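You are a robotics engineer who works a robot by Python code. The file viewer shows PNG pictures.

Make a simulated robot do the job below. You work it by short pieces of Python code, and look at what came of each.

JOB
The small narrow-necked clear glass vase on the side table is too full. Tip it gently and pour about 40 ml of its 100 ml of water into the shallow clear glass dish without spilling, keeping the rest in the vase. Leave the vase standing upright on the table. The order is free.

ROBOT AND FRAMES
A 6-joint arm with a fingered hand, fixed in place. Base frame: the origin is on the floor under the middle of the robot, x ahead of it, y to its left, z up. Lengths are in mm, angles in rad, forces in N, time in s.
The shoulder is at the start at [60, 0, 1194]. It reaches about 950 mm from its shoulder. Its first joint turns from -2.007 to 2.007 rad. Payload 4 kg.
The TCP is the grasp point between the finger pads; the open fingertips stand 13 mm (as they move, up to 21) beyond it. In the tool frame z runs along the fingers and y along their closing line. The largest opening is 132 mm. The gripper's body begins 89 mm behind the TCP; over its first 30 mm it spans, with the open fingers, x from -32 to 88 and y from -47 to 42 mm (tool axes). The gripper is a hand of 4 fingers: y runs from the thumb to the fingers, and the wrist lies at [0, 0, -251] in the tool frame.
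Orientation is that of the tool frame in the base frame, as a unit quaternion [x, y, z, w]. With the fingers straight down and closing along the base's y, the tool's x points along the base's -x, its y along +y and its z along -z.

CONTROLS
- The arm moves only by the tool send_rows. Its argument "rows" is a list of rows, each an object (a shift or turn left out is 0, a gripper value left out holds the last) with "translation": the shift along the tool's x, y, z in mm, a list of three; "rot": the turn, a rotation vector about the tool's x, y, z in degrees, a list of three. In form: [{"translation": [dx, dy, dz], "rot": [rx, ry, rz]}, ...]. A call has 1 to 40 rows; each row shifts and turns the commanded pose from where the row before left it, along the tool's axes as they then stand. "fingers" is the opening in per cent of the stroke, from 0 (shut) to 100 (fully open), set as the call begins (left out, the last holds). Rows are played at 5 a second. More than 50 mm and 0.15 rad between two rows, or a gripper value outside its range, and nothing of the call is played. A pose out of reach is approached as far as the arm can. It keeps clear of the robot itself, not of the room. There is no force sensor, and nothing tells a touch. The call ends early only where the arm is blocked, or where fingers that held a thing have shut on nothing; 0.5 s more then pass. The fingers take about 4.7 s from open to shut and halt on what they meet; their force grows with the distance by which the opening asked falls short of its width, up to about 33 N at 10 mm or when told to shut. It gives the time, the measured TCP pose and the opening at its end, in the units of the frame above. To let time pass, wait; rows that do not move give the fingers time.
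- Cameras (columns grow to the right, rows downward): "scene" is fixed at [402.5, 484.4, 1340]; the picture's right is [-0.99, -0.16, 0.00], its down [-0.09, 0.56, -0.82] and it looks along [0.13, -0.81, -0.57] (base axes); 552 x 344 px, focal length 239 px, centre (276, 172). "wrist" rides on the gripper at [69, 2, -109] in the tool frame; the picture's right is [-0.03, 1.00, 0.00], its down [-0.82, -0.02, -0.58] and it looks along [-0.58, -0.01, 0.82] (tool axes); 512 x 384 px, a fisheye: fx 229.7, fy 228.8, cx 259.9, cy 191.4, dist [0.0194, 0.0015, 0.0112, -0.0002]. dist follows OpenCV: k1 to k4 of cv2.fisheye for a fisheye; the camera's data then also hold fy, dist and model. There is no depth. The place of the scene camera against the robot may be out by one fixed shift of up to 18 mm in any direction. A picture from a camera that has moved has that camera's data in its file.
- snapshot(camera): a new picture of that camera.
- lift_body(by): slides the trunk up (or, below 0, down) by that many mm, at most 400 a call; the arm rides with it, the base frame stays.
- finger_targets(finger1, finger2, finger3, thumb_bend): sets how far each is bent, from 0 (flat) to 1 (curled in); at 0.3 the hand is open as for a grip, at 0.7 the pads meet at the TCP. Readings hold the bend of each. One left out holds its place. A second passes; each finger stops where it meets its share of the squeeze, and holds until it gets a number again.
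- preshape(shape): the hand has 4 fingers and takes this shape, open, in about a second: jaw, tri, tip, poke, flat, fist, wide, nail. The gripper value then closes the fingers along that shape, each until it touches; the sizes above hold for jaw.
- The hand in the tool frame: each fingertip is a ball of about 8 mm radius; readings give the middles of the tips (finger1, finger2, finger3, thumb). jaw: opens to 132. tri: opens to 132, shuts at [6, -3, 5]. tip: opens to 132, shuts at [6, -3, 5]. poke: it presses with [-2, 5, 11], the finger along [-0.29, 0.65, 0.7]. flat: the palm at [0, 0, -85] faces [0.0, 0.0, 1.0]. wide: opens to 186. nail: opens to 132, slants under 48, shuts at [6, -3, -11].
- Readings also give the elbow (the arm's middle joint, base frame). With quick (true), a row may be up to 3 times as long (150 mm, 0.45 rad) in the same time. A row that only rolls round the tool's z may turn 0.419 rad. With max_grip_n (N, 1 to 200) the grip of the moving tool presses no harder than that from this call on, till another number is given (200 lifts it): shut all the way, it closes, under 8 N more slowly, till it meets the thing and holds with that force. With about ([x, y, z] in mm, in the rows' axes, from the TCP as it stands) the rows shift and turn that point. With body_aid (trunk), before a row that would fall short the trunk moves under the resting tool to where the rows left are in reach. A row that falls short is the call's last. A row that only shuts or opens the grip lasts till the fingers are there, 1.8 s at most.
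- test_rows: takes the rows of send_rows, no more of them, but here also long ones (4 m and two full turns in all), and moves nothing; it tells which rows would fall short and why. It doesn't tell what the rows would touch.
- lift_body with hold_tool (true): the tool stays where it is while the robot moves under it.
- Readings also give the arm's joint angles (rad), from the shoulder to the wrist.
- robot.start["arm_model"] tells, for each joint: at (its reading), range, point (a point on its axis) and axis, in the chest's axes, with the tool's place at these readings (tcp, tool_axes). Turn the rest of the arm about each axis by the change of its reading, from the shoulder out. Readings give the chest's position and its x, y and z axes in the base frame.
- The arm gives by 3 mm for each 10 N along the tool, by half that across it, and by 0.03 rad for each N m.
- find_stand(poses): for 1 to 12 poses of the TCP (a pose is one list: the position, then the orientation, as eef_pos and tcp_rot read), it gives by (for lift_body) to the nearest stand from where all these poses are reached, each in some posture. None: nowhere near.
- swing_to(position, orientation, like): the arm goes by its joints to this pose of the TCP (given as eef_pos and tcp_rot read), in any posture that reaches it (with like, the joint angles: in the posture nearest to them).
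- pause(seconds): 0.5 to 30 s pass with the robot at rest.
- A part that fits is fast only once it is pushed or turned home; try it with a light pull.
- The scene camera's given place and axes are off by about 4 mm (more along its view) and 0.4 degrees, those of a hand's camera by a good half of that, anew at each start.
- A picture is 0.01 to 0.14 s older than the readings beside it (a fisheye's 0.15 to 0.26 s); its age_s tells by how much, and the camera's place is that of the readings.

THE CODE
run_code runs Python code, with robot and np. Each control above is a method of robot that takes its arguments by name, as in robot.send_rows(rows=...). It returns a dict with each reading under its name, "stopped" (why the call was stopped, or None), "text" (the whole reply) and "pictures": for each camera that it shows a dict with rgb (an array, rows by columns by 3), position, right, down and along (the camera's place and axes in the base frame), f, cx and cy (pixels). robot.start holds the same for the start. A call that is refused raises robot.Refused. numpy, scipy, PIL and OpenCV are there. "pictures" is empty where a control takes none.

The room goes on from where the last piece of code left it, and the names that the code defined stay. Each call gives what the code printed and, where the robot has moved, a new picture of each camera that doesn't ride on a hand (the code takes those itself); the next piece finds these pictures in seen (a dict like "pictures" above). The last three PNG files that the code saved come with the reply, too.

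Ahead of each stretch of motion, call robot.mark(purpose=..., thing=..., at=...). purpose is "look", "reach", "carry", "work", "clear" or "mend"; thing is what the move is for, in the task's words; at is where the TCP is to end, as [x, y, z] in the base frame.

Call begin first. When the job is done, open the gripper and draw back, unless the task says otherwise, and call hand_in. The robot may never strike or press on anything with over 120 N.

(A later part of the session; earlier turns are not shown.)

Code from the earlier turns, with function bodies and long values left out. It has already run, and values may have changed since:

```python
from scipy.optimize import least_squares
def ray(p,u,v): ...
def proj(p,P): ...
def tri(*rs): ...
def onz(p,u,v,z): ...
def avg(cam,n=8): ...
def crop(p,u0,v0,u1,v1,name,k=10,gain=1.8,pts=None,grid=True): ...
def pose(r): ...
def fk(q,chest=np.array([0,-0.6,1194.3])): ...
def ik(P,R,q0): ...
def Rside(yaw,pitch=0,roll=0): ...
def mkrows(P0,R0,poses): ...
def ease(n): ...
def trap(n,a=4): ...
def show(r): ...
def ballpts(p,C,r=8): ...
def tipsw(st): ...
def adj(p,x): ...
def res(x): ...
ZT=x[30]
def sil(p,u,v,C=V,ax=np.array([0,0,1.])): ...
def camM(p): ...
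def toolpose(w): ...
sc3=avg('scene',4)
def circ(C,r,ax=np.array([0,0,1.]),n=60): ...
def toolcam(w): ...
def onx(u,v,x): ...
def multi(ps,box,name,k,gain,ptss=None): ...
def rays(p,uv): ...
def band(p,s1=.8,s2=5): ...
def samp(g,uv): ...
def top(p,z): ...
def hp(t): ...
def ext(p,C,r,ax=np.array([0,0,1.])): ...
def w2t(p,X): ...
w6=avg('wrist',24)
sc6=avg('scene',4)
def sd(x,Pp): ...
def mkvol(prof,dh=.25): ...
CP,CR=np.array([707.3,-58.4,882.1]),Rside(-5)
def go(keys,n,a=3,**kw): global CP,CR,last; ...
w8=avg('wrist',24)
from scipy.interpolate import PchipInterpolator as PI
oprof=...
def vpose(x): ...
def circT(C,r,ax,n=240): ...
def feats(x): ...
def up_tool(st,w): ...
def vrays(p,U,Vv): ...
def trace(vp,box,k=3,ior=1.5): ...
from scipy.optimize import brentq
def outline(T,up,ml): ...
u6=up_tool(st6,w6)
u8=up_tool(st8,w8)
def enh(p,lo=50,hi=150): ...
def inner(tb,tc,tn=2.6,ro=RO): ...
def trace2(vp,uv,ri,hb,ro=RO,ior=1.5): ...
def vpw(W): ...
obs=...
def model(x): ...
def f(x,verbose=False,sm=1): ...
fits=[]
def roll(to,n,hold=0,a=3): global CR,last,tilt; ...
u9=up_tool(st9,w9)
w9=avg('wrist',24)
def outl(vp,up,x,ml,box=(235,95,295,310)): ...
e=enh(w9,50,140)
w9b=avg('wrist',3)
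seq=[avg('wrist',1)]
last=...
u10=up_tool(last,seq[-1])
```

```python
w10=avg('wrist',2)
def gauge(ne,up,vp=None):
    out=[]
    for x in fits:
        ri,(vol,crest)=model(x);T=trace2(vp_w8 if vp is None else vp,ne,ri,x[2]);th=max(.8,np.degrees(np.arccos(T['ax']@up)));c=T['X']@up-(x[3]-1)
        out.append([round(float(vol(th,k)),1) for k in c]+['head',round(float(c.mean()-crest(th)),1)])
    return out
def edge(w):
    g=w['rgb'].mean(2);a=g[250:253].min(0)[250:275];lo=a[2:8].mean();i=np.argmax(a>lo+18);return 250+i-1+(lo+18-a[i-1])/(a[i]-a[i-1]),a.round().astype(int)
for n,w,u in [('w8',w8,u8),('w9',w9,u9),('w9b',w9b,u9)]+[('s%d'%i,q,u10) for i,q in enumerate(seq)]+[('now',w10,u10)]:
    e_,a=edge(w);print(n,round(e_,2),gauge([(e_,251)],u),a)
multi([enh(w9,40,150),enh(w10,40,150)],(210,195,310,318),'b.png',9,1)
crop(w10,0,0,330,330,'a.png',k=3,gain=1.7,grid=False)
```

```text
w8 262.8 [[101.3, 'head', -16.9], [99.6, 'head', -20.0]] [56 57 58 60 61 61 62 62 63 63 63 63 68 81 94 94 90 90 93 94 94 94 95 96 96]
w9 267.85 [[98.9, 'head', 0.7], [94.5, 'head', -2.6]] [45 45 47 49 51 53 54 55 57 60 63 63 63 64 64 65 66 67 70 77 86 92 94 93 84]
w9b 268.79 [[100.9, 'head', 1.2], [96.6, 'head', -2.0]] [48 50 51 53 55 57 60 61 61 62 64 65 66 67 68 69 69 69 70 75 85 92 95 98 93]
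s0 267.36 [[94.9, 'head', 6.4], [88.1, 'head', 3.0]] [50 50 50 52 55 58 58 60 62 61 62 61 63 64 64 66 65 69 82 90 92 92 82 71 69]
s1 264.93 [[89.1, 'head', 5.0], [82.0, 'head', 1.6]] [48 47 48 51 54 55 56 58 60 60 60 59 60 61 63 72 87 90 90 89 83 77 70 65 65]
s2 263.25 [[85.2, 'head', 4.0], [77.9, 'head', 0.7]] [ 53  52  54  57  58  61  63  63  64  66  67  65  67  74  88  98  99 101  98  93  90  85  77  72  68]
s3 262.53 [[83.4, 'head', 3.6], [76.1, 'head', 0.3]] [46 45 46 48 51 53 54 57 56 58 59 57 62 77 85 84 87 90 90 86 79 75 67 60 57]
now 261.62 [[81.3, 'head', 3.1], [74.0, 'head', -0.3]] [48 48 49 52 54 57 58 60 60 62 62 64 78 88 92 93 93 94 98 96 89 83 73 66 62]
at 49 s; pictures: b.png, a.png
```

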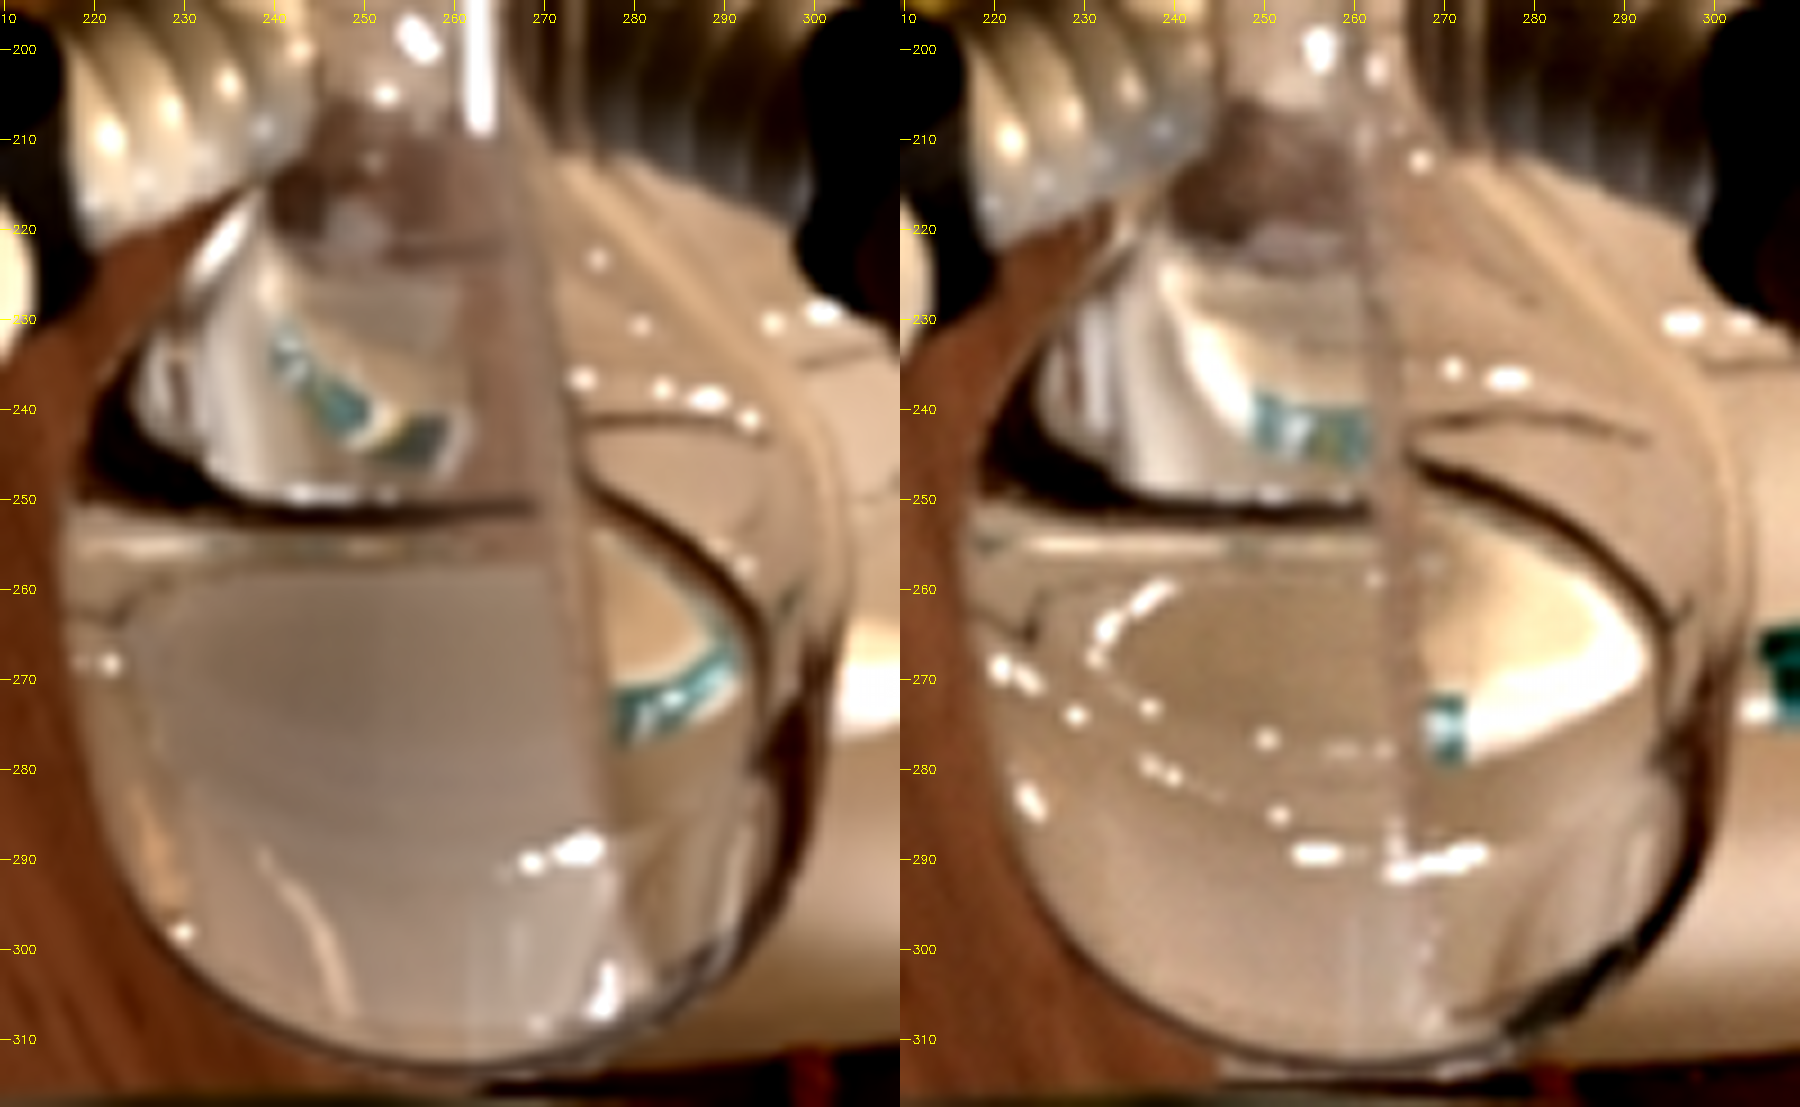

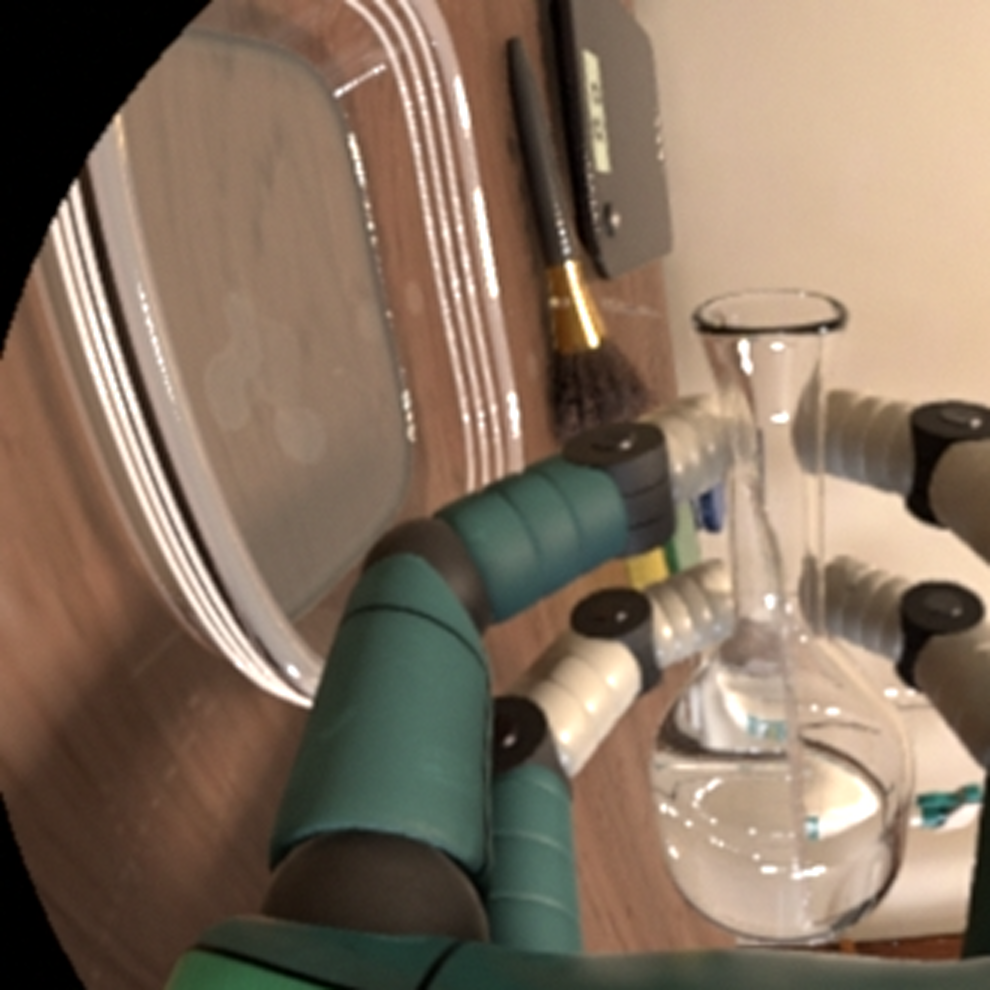

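```python
def edge(w):
    a=w['rgb'].mean(2)[250:253].min(0);g=a[249:276]-a[247:274];g=g[:24];i=int(np.argmax(g[1:-1]))+1
    return 248+i+.5*(g[i-1]-g[i+1])/(g[i-1]-2*g[i]+g[i+1]),g[i]
G=[]
for x in (fits[1],[3,3,9.5]):
    ri,(vo,cr)=model(x);us=np.arange(245,275.);T=trace2(vp_w8,np.c_[us,us*0+251],ri,x[2])
    def lev(e,up,T=T): return np.degrees(np.arccos(T['ax']@up)),np.interp(e,us,T['X']@up)
    th,c=lev(edge(w9)[0],u9);m=c-brentq(lambda c:vo(th,c)-100,-60,150);G.append((vo,lev,m));print('m',m)
def left(w,up):
    e,g=edge(w);return np.array([vo(lev(e,up)[0],lev(e,up)[1]-m) for vo,lev,m in G]),round(e,2),round(g)
for w,u in[(w8,u8),(w9,u9),(w9b,u9)]+[(q,u10) for q in seq]+[(w10,u10),(avg('wrist',1),u10)]:print(left(w,u))
now=left(avg('wrist',1),u10)[0].mean()
assert 66<now<82
roll(90.3,5,a=2)
u11=up_tool(last,avg('wrist',1));seq2=[];done=False
for i in range(16):
    w=avg('wrist',1);seq2.append(w);l=left(w,u11);print(last['clock'],l)
    if l[0].mean()<60.9: done=True;break
    last=robot.pause(seconds=.5)
if done:
    roll(72,8,a=2)
w12=avg('wrist',4);st12=last
multi([enh(q,40,150) for q in (seq2[0],seq2[-1],w12)],(210,150,310,318),'b.png',6,1)
multi([seq2[0],w12],(0,0,320,330),'a.png',3,1.7)
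```

```text
m 2.738426135988565
m 3.8163380557091227
(array([101.97481505, 101.43954432]), np.float64(262.89), 26)
(array([100., 100.]), np.float64(269.24), 16)
(array([100.98484558, 101.02705182]), np.float64(269.68), 17)
(array([91.94422874, 91.28609579]), np.float64(267.8), 21)
(array([85.28849975, 84.38748229]), np.float64(265.17), 25)
(array([81.58739562, 80.59080755]), np.float64(263.69), 24)
(array([79.11156661, 78.07580711]), np.float64(262.69), 23)
(array([77.3471795 , 76.30710797]), np.float64(261.96), 23)
(array([76.82545766, 75.7874493 ]), np.float64(261.74), 24)
{'stopped': None, 'clock': 54.0, 'eef_pos': [714.1, 82.6, 856.4], 'tcp_rot': [0.476, 0.522, 0.521, 0.48], 'opening': 14.9, 'bend': [0.68, 0.67, 0.68, 0.66], 'fingertips': [[18.7, 13.0, 3.3], [-18.0, 14.8, 4.4], [-17.5, -12.1, 2.9], [18.3, -10.8, 3.5]], 'joint angles': [-0.152, 1.108, 0.0, 2.018, 0.063, -1.557, -0.005], 'chest position': [0.2, -0.8, 1013.4]}
roll [90.29, 90.45, 90.23] pitch [0.16, 0.03, 0.11]
54.0 (array([68.39350306, 66.88286622]), np.float64(259.32), 22)
54.8 (array([67.71153574, 66.18875305]), np.float64(259.05), 29)
55.5 (array([63.55998557, 61.99348715]), np.float64(257.36), 28)
56.2 (array([62.54328692, 60.97751508]), np.float64(256.93), 23)
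57.0 (array([61.83210995, 60.27140562]), np.float64(256.64), 31)
57.7 (array([59.87346421, 58.36088475]), np.float64(255.8), 30)
{'stopped': None, 'clock': 59.7, 'eef_pos': [714.2, 83.2, 856.2], 'tcp_rot': [0.553, 0.44, 0.59, 0.391], 'opening': 14.8, 'bend': [0.68, 0.67, 0.68, 0.66], 'fingertips': [[18.7, 13.0, 3.3], [-18.0, 14.8, 4.4], [-17.5, -12.1, 2.9], [18.3, -10.8, 3.5]], 'joint angles': [-0.154, 1.108, 0.0, 2.016, 0.066, -1.555, 0.311], 'chest position': [0.2, -0.8, 1013.4]}
at 60 s; pictures: scene, b.png, a.png
```

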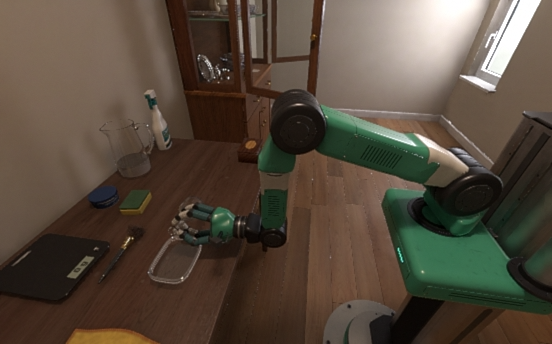

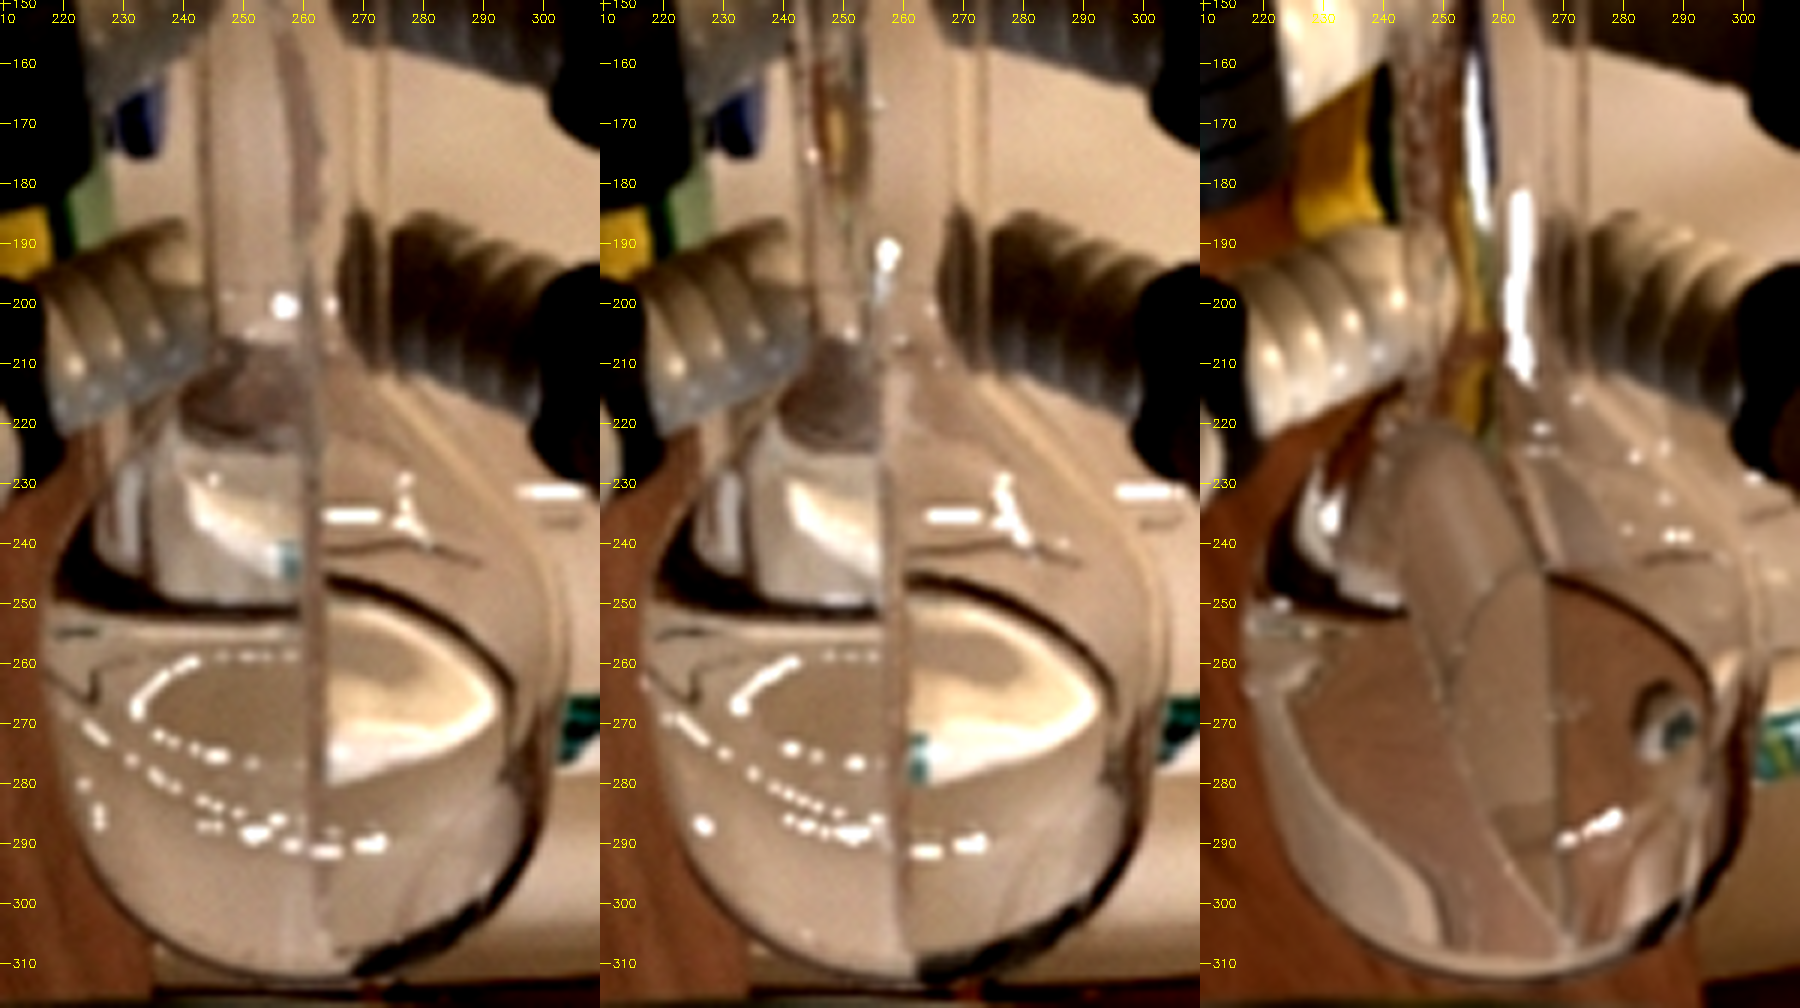

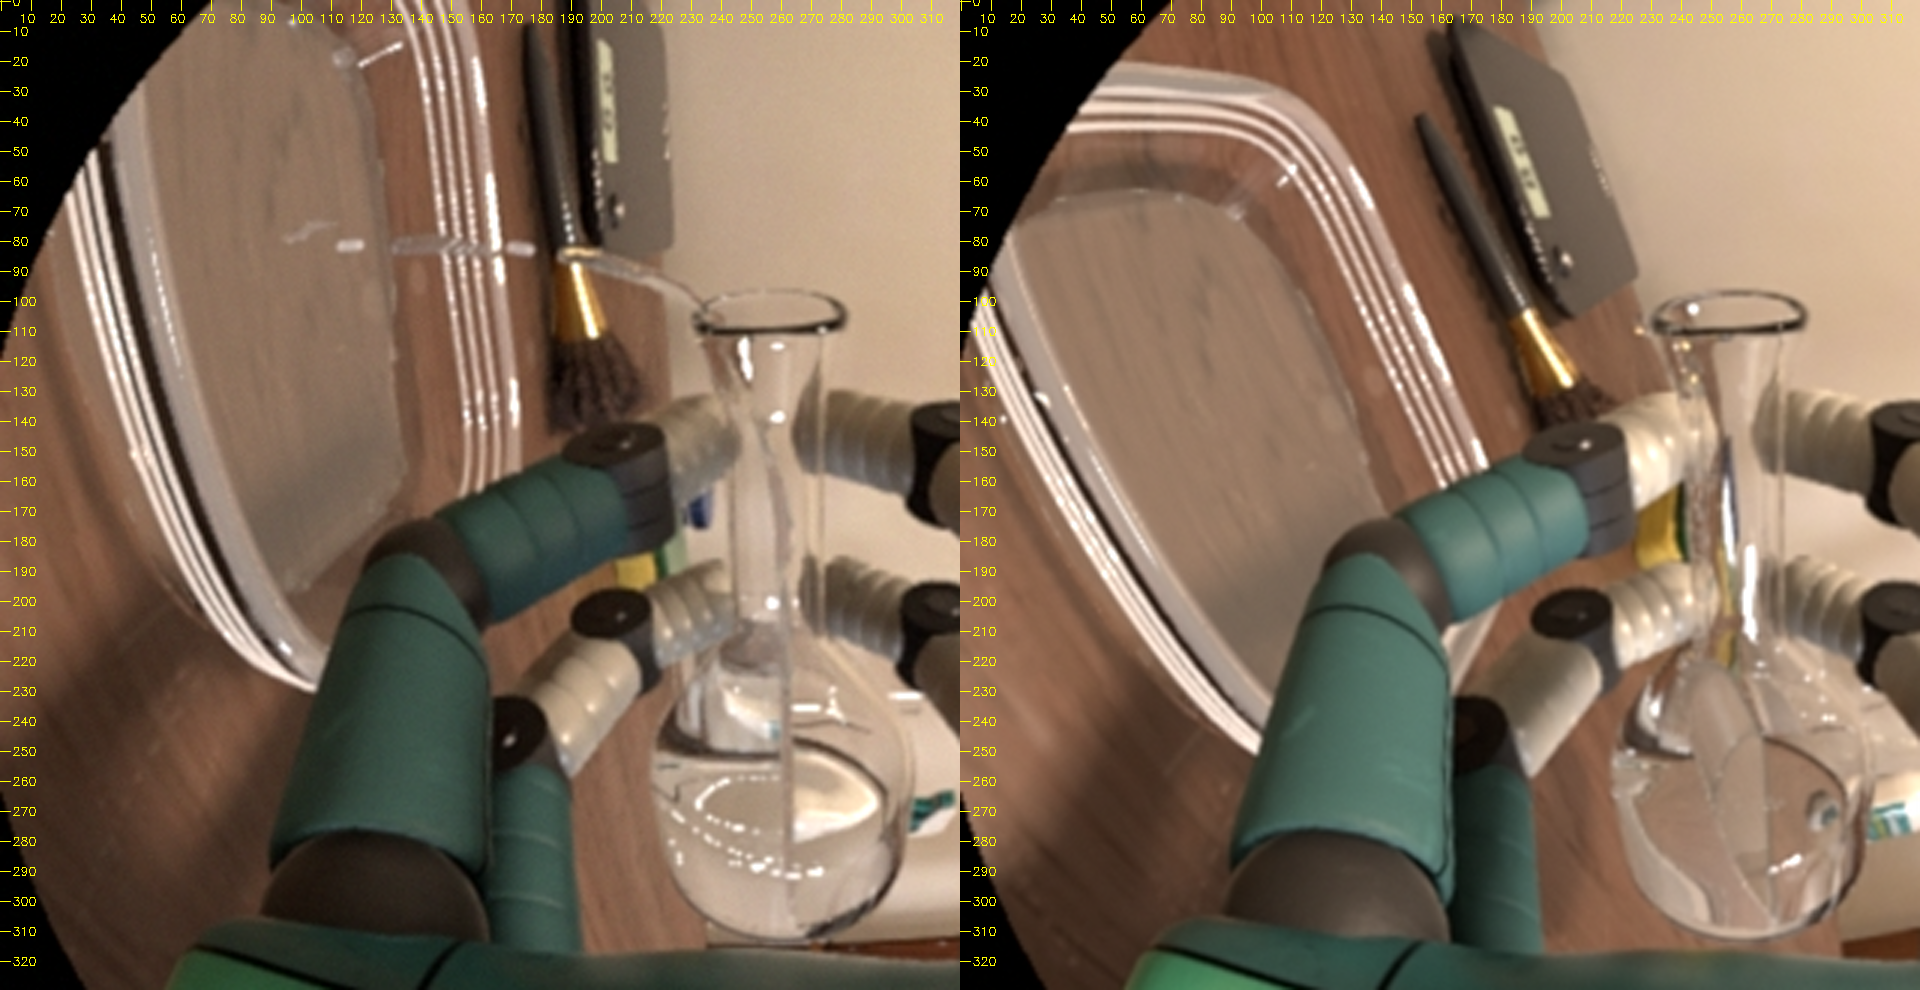

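```python
w12=avg('wrist',6);u12=up_tool(st12,w12)
ne=[(243.5,250),(247.3,260),(251,270),(254.5,280),(259.7,290)]
for x in (fits[1],[3,3,9.5]):
    ri,(vo,cr)=model(x);T=trace2(vp_w8,obs['w8'][2][3:],ri,x[2]);th=np.degrees(np.arccos(T['ax']@u8));m=(T['X']@u8).mean()-brentq(lambda c:vo(th,c)-100,-60,150)
    T=trace2(vp_w8,ne,ri,x[2]);th=np.degrees(np.arccos(T['ax']@u12));print(round(m,1),[round(float(vo(th,c-m)),1) for c in T['X']@u12])
multi([enh(w8,40,150),enh(w12,40,150)],(210,195,310,318),'b.png',9,1,[obs['w8'][2],ne])
multi([w8,w12],(0,0,320,330),'a.png',3,1.7)
```

```text
roll [72.04, 72.16, 72.12] pitch [0.09, 0.22, 0.11]
3.4 [61.3, 63.2, 64.0, 63.1, 62.4]
4.2 [59.9, 61.9, 62.6, 61.3, 60.0]
at 60 s; pictures: b.png, a.png
```

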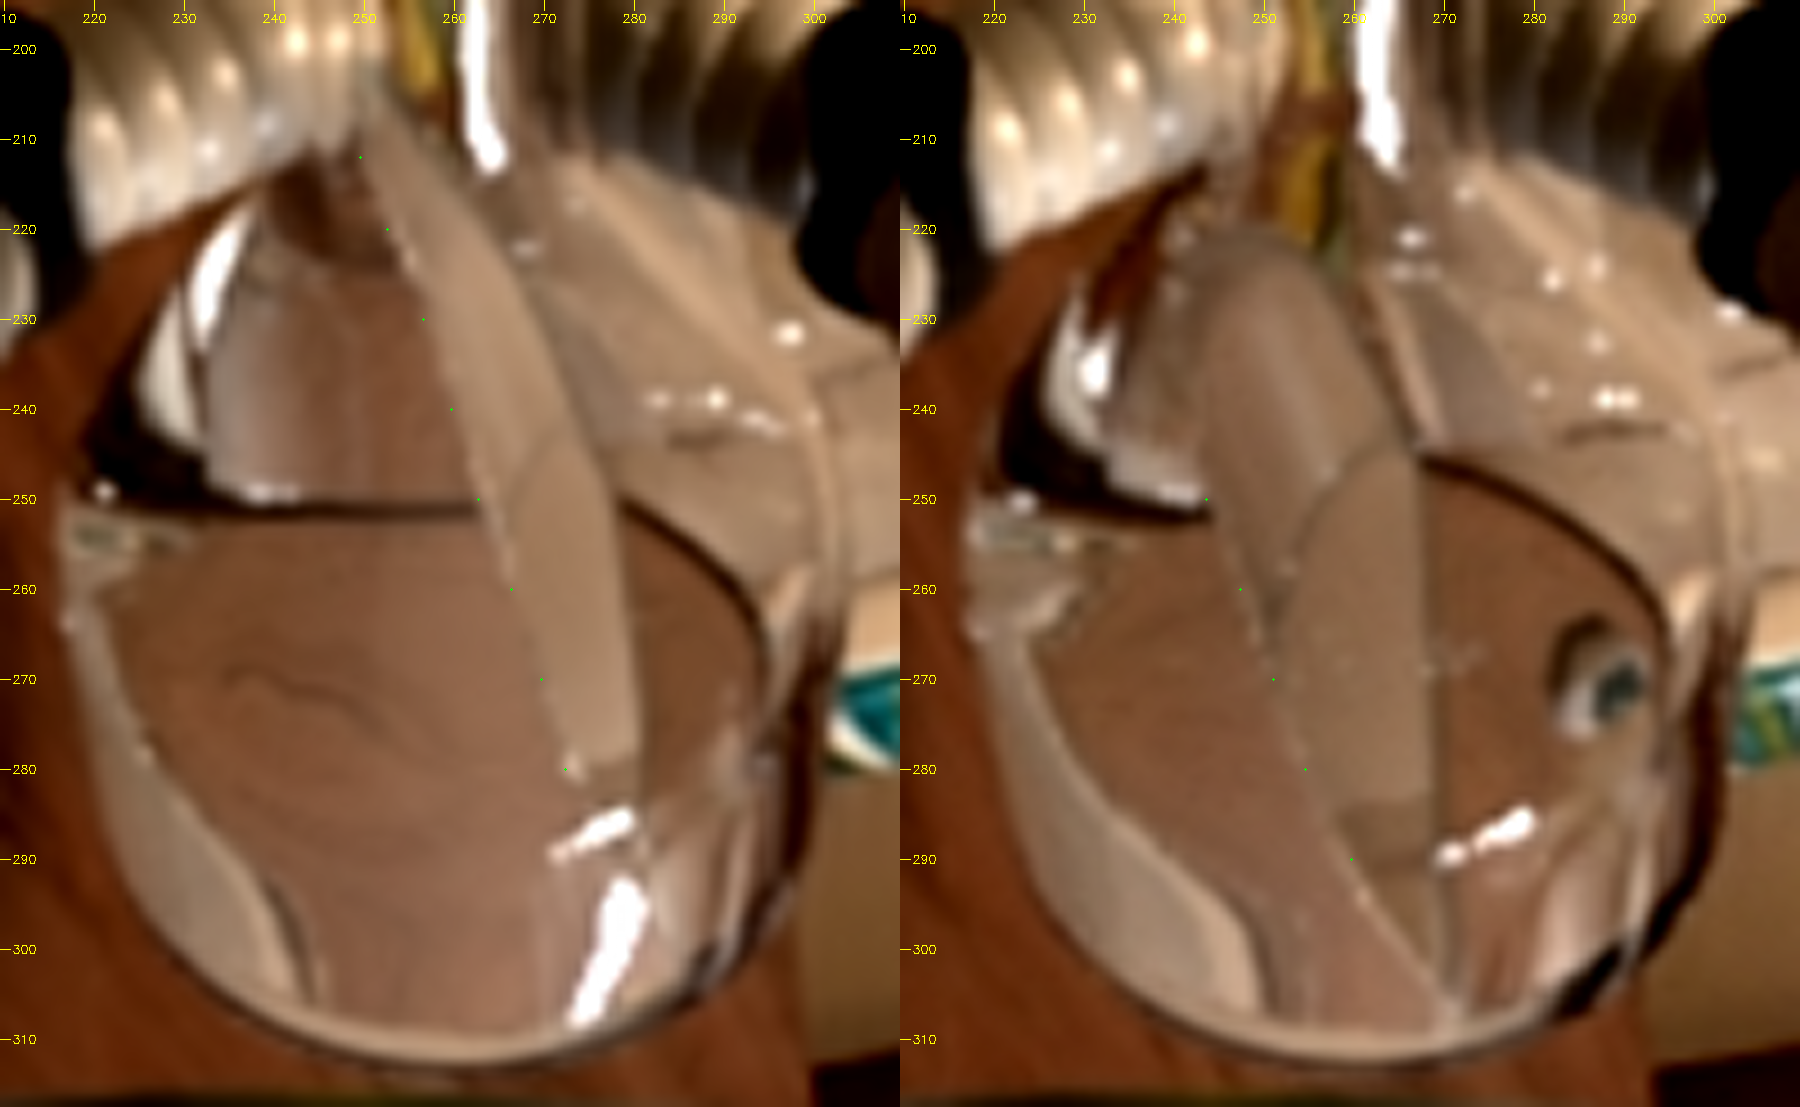

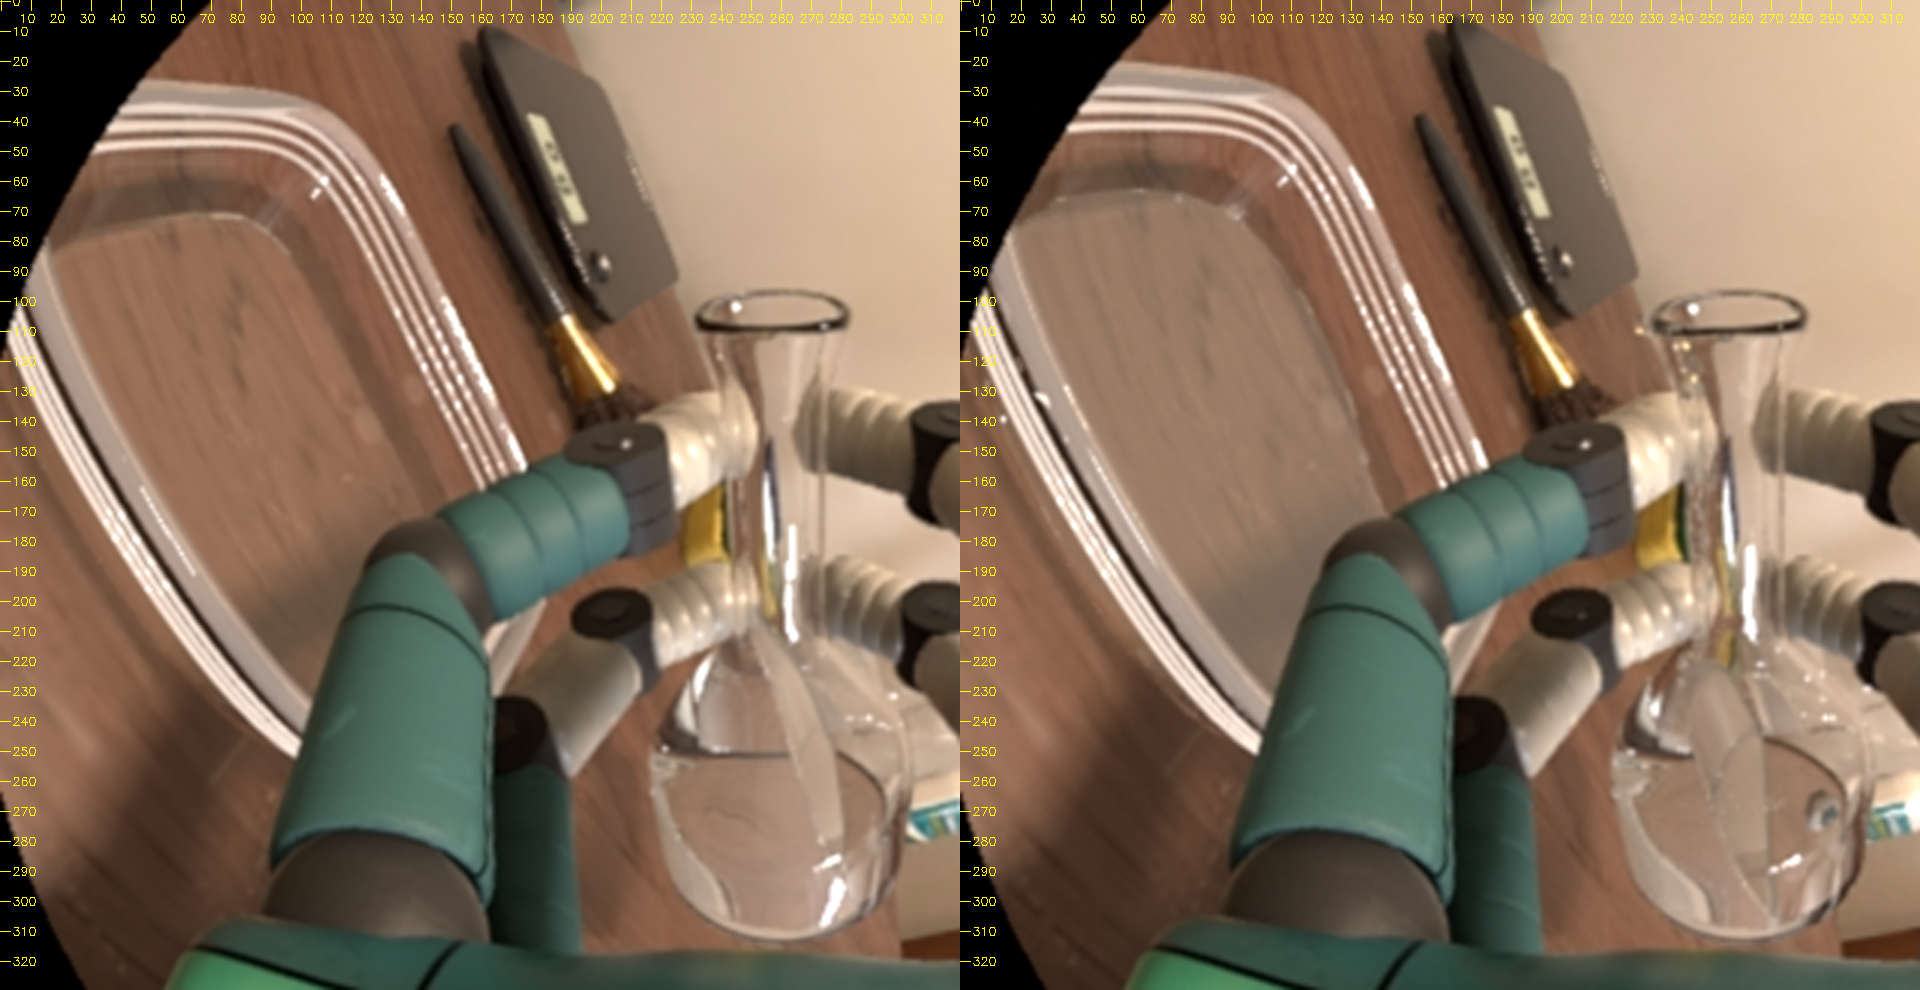

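```python
robot.mark(purpose='carry',thing='small narrow-necked glass vase',at=[711,-58.5,867.7])
K=np.array([[714,84,857,5,72,0],[713,56,875,2.5,53,.5],[712,14,886,0,34,1],[711,-28,888,-3,14,1.6],[711,-55,880,-4.9,1.2,2],[711,-58.5,871.5,-5,0,2],[711,-58.5,867.7,-5,0,2]],float)
fK=PI([0,.2,.4,.6,.78,.9,1],K,axis=0)
poses=[(k[:3],Rside(k[3],k[5],-k[4])) for k in fK(np.clip(trap(28,4),0,1))]
M,ax=vpose(vp_w8);body=np.vstack([circT(M+ax*(h-149.3),r,ax,60) for h,r in oprof[:8]])
print([round(float((R.apply(body)+P)[:,2].min()-ZT),1) for P,R in poses])
last=robot.send_rows(rows=mkrows(CP,CR,poses));CP,CR=poses[-1];show(last)
w13=avg('wrist',16);st13=last;u13=up_tool(last,w13);sc13=avg('scene',3)
multi([w6,w13],(208,200,318,325),'b.png',8,2.0)
multi([w6,w13],(190,85,330,325),'a.png',5,1.6)
multi([sc3,sc6,sc13],(186,160,226,226),'c.png',14,2.2)
```

```text
[29.2, 28.4, 27.2, 25.7, 24.2, 22.8, 21.4, 20.4, 19.7, 19.0, 18.1, 16.9, 15.9, 15.4, 15.3, 15.7, 16.1, 15.9, 15.2, 14.2, 12.7, 10.2, 6.8, 4.1, 2.3, 1.2, 0.6, 0.3]
{'stopped': None, 'clock': 65.3, 'eef_pos': [709.8, -57.9, 868.6], 'tcp_rot': [0.719, -0.029, 0.694, 0.033], 'opening': 14.8, 'bend': [0.68, 0.67, 0.68, 0.66], 'fingertips': [[18.7, 13.0, 3.3], [-18.0, 14.8, 4.4], [-17.5, -12.1, 2.9], [18.3, -10.8, 3.5]], 'joint angles': [0.091, 1.051, 0.0, 2.065, -0.003, -1.51, 1.564], 'chest position': [-0.0, -0.8, 1013.4]}
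roll [0.41, 0.47, 0.4] pitch [-2.01, -1.88, -2.01]
at 65 s; pictures: scene, b.png, a.png, c.png
```

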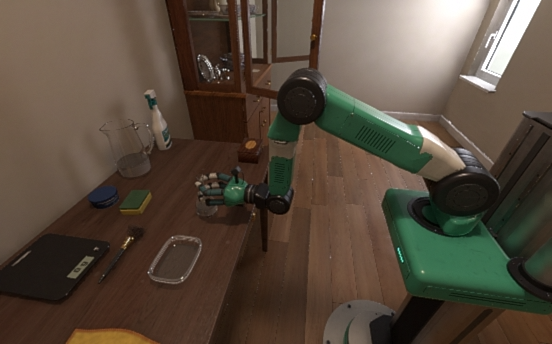

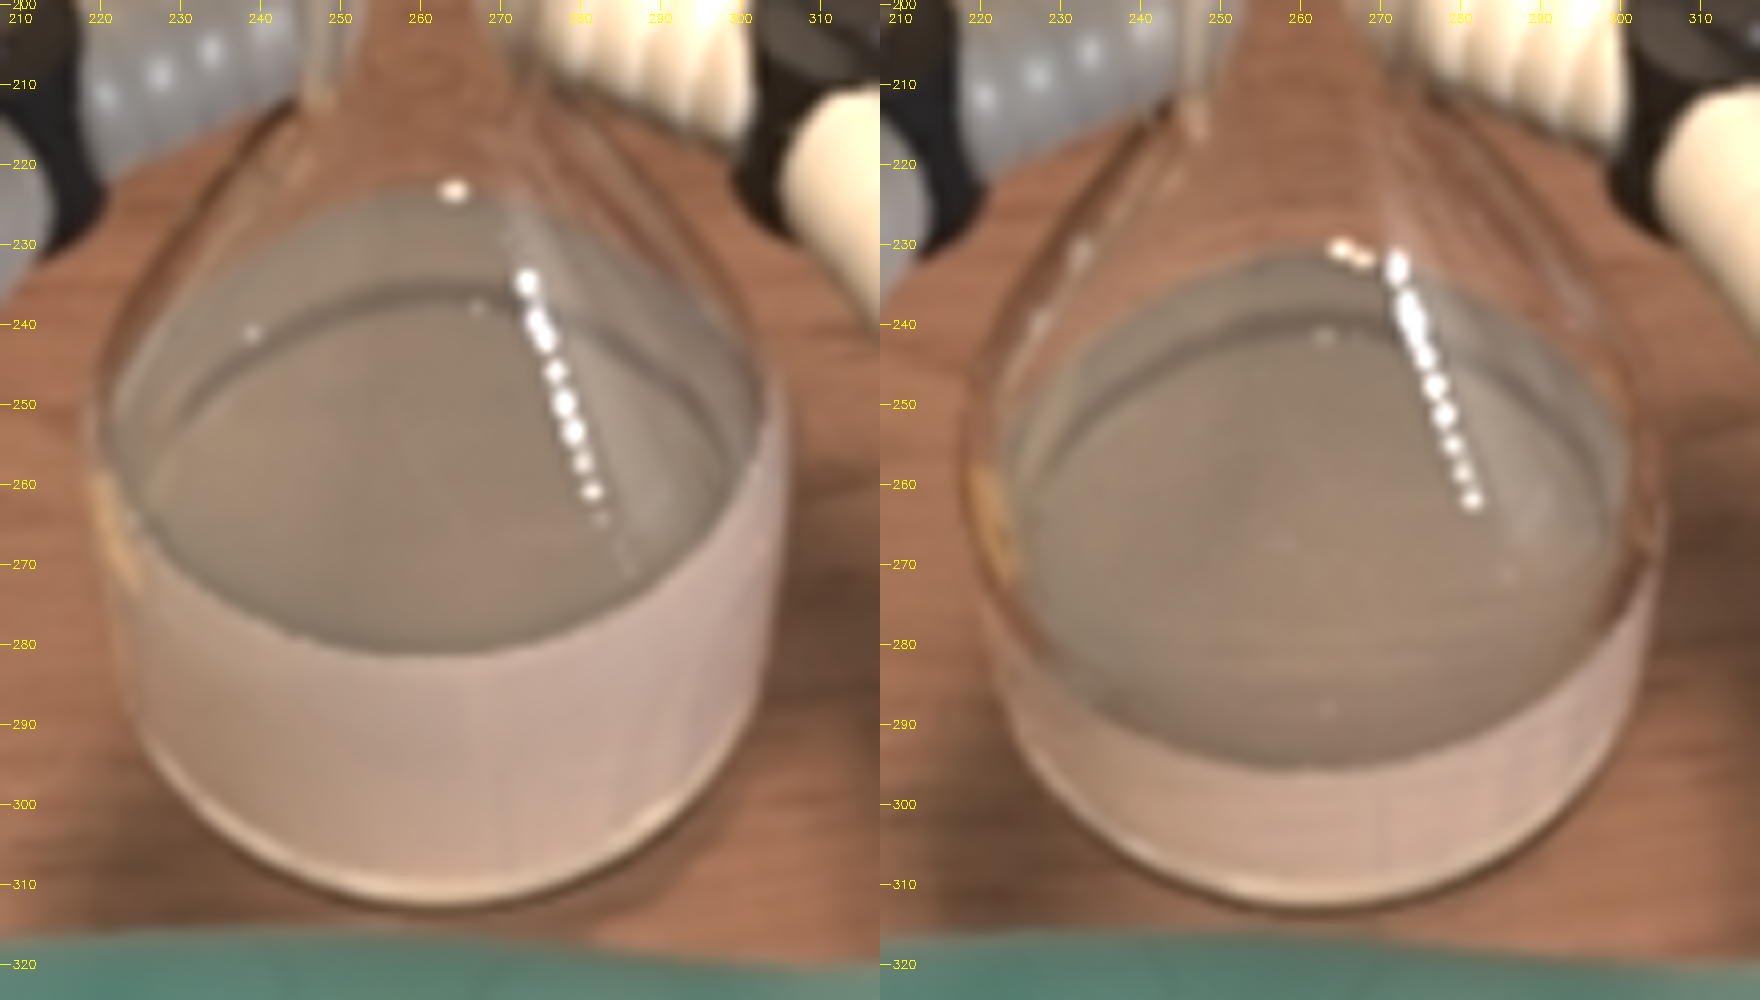

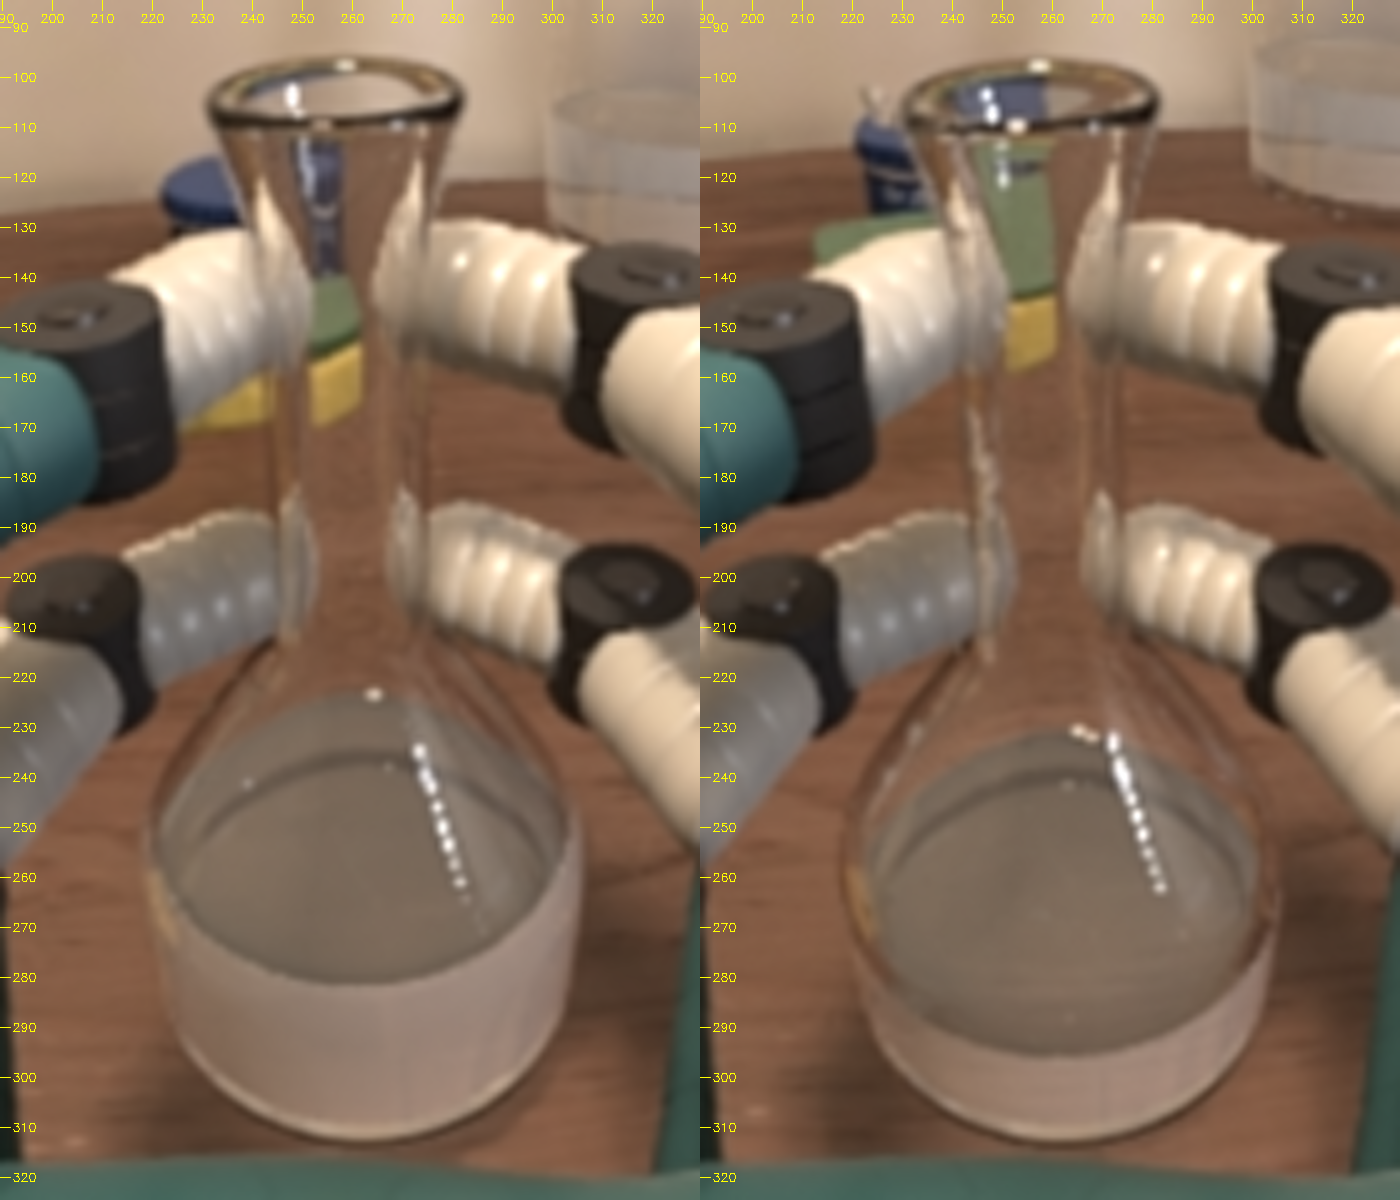

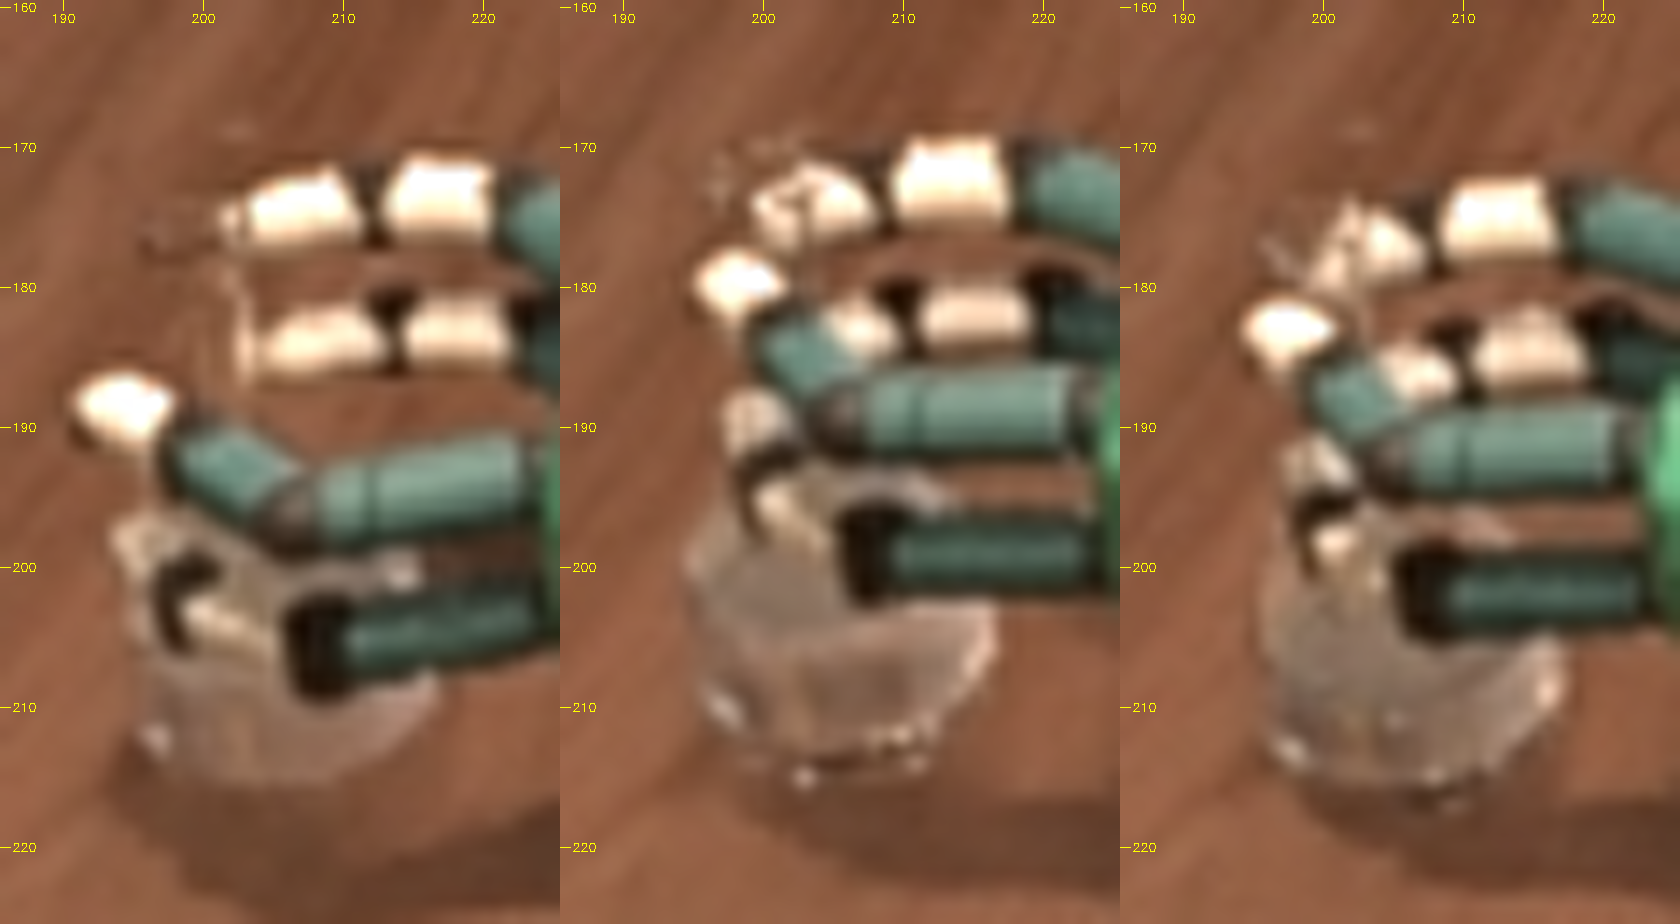

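```python
s=least_squares(lambda x:feats(x)-[229.8,281.4,103.5,217.4,305.8,313],[43,0,2,0,0]);vp13=s.x;print(vp13.round(2))
ne13=[(235,288.5),(240,291.3),(250,294.8),(261,295.8),(272,294.6),(284,290.3),(295,282.5)]
for x in (fits[0],fits[1],[3,3,9.5]):
    ri,(vo,cr)=model(x);T=trace2(vp_w6,obs['w6'][2],ri,x[2]);th=np.degrees(np.arccos(T['ax']@u6));c0=T['X']@u6;m=c0.mean()-brentq(lambda c:vo(th,c)-100,-60,150)
    T=trace2(vp13,ne13,ri,x[2]);c=T['X']@u13;print(round(m,1),c0.round(1),c.round(1),round(vo(1,c.mean()-m),1))
crop(w13,208,200,318,325,'b.png',k=9,gain=2,pts=ne13)
```

```text
[42.96 -0.23 -0.07 -0.3  -2.07]
-0.1 [44.8 43.9 43.6 43.5 43.9 44.6 45.3] [28.5 28.5 28.4 28.9 29.1 29.4 29.7] 56.3
3.4 [45.  44.  43.7 43.7 44.  44.8 45.5] [28.4 28.3 28.3 28.7 29.  29.3 29.5] 54.4
3.1 [45.9 44.8 44.5 44.4 44.7 45.6 46.4] [28.6 28.5 28.5 28.9 29.1 29.5 29.7] 51.8
at 65 s; pictures: b.png
```

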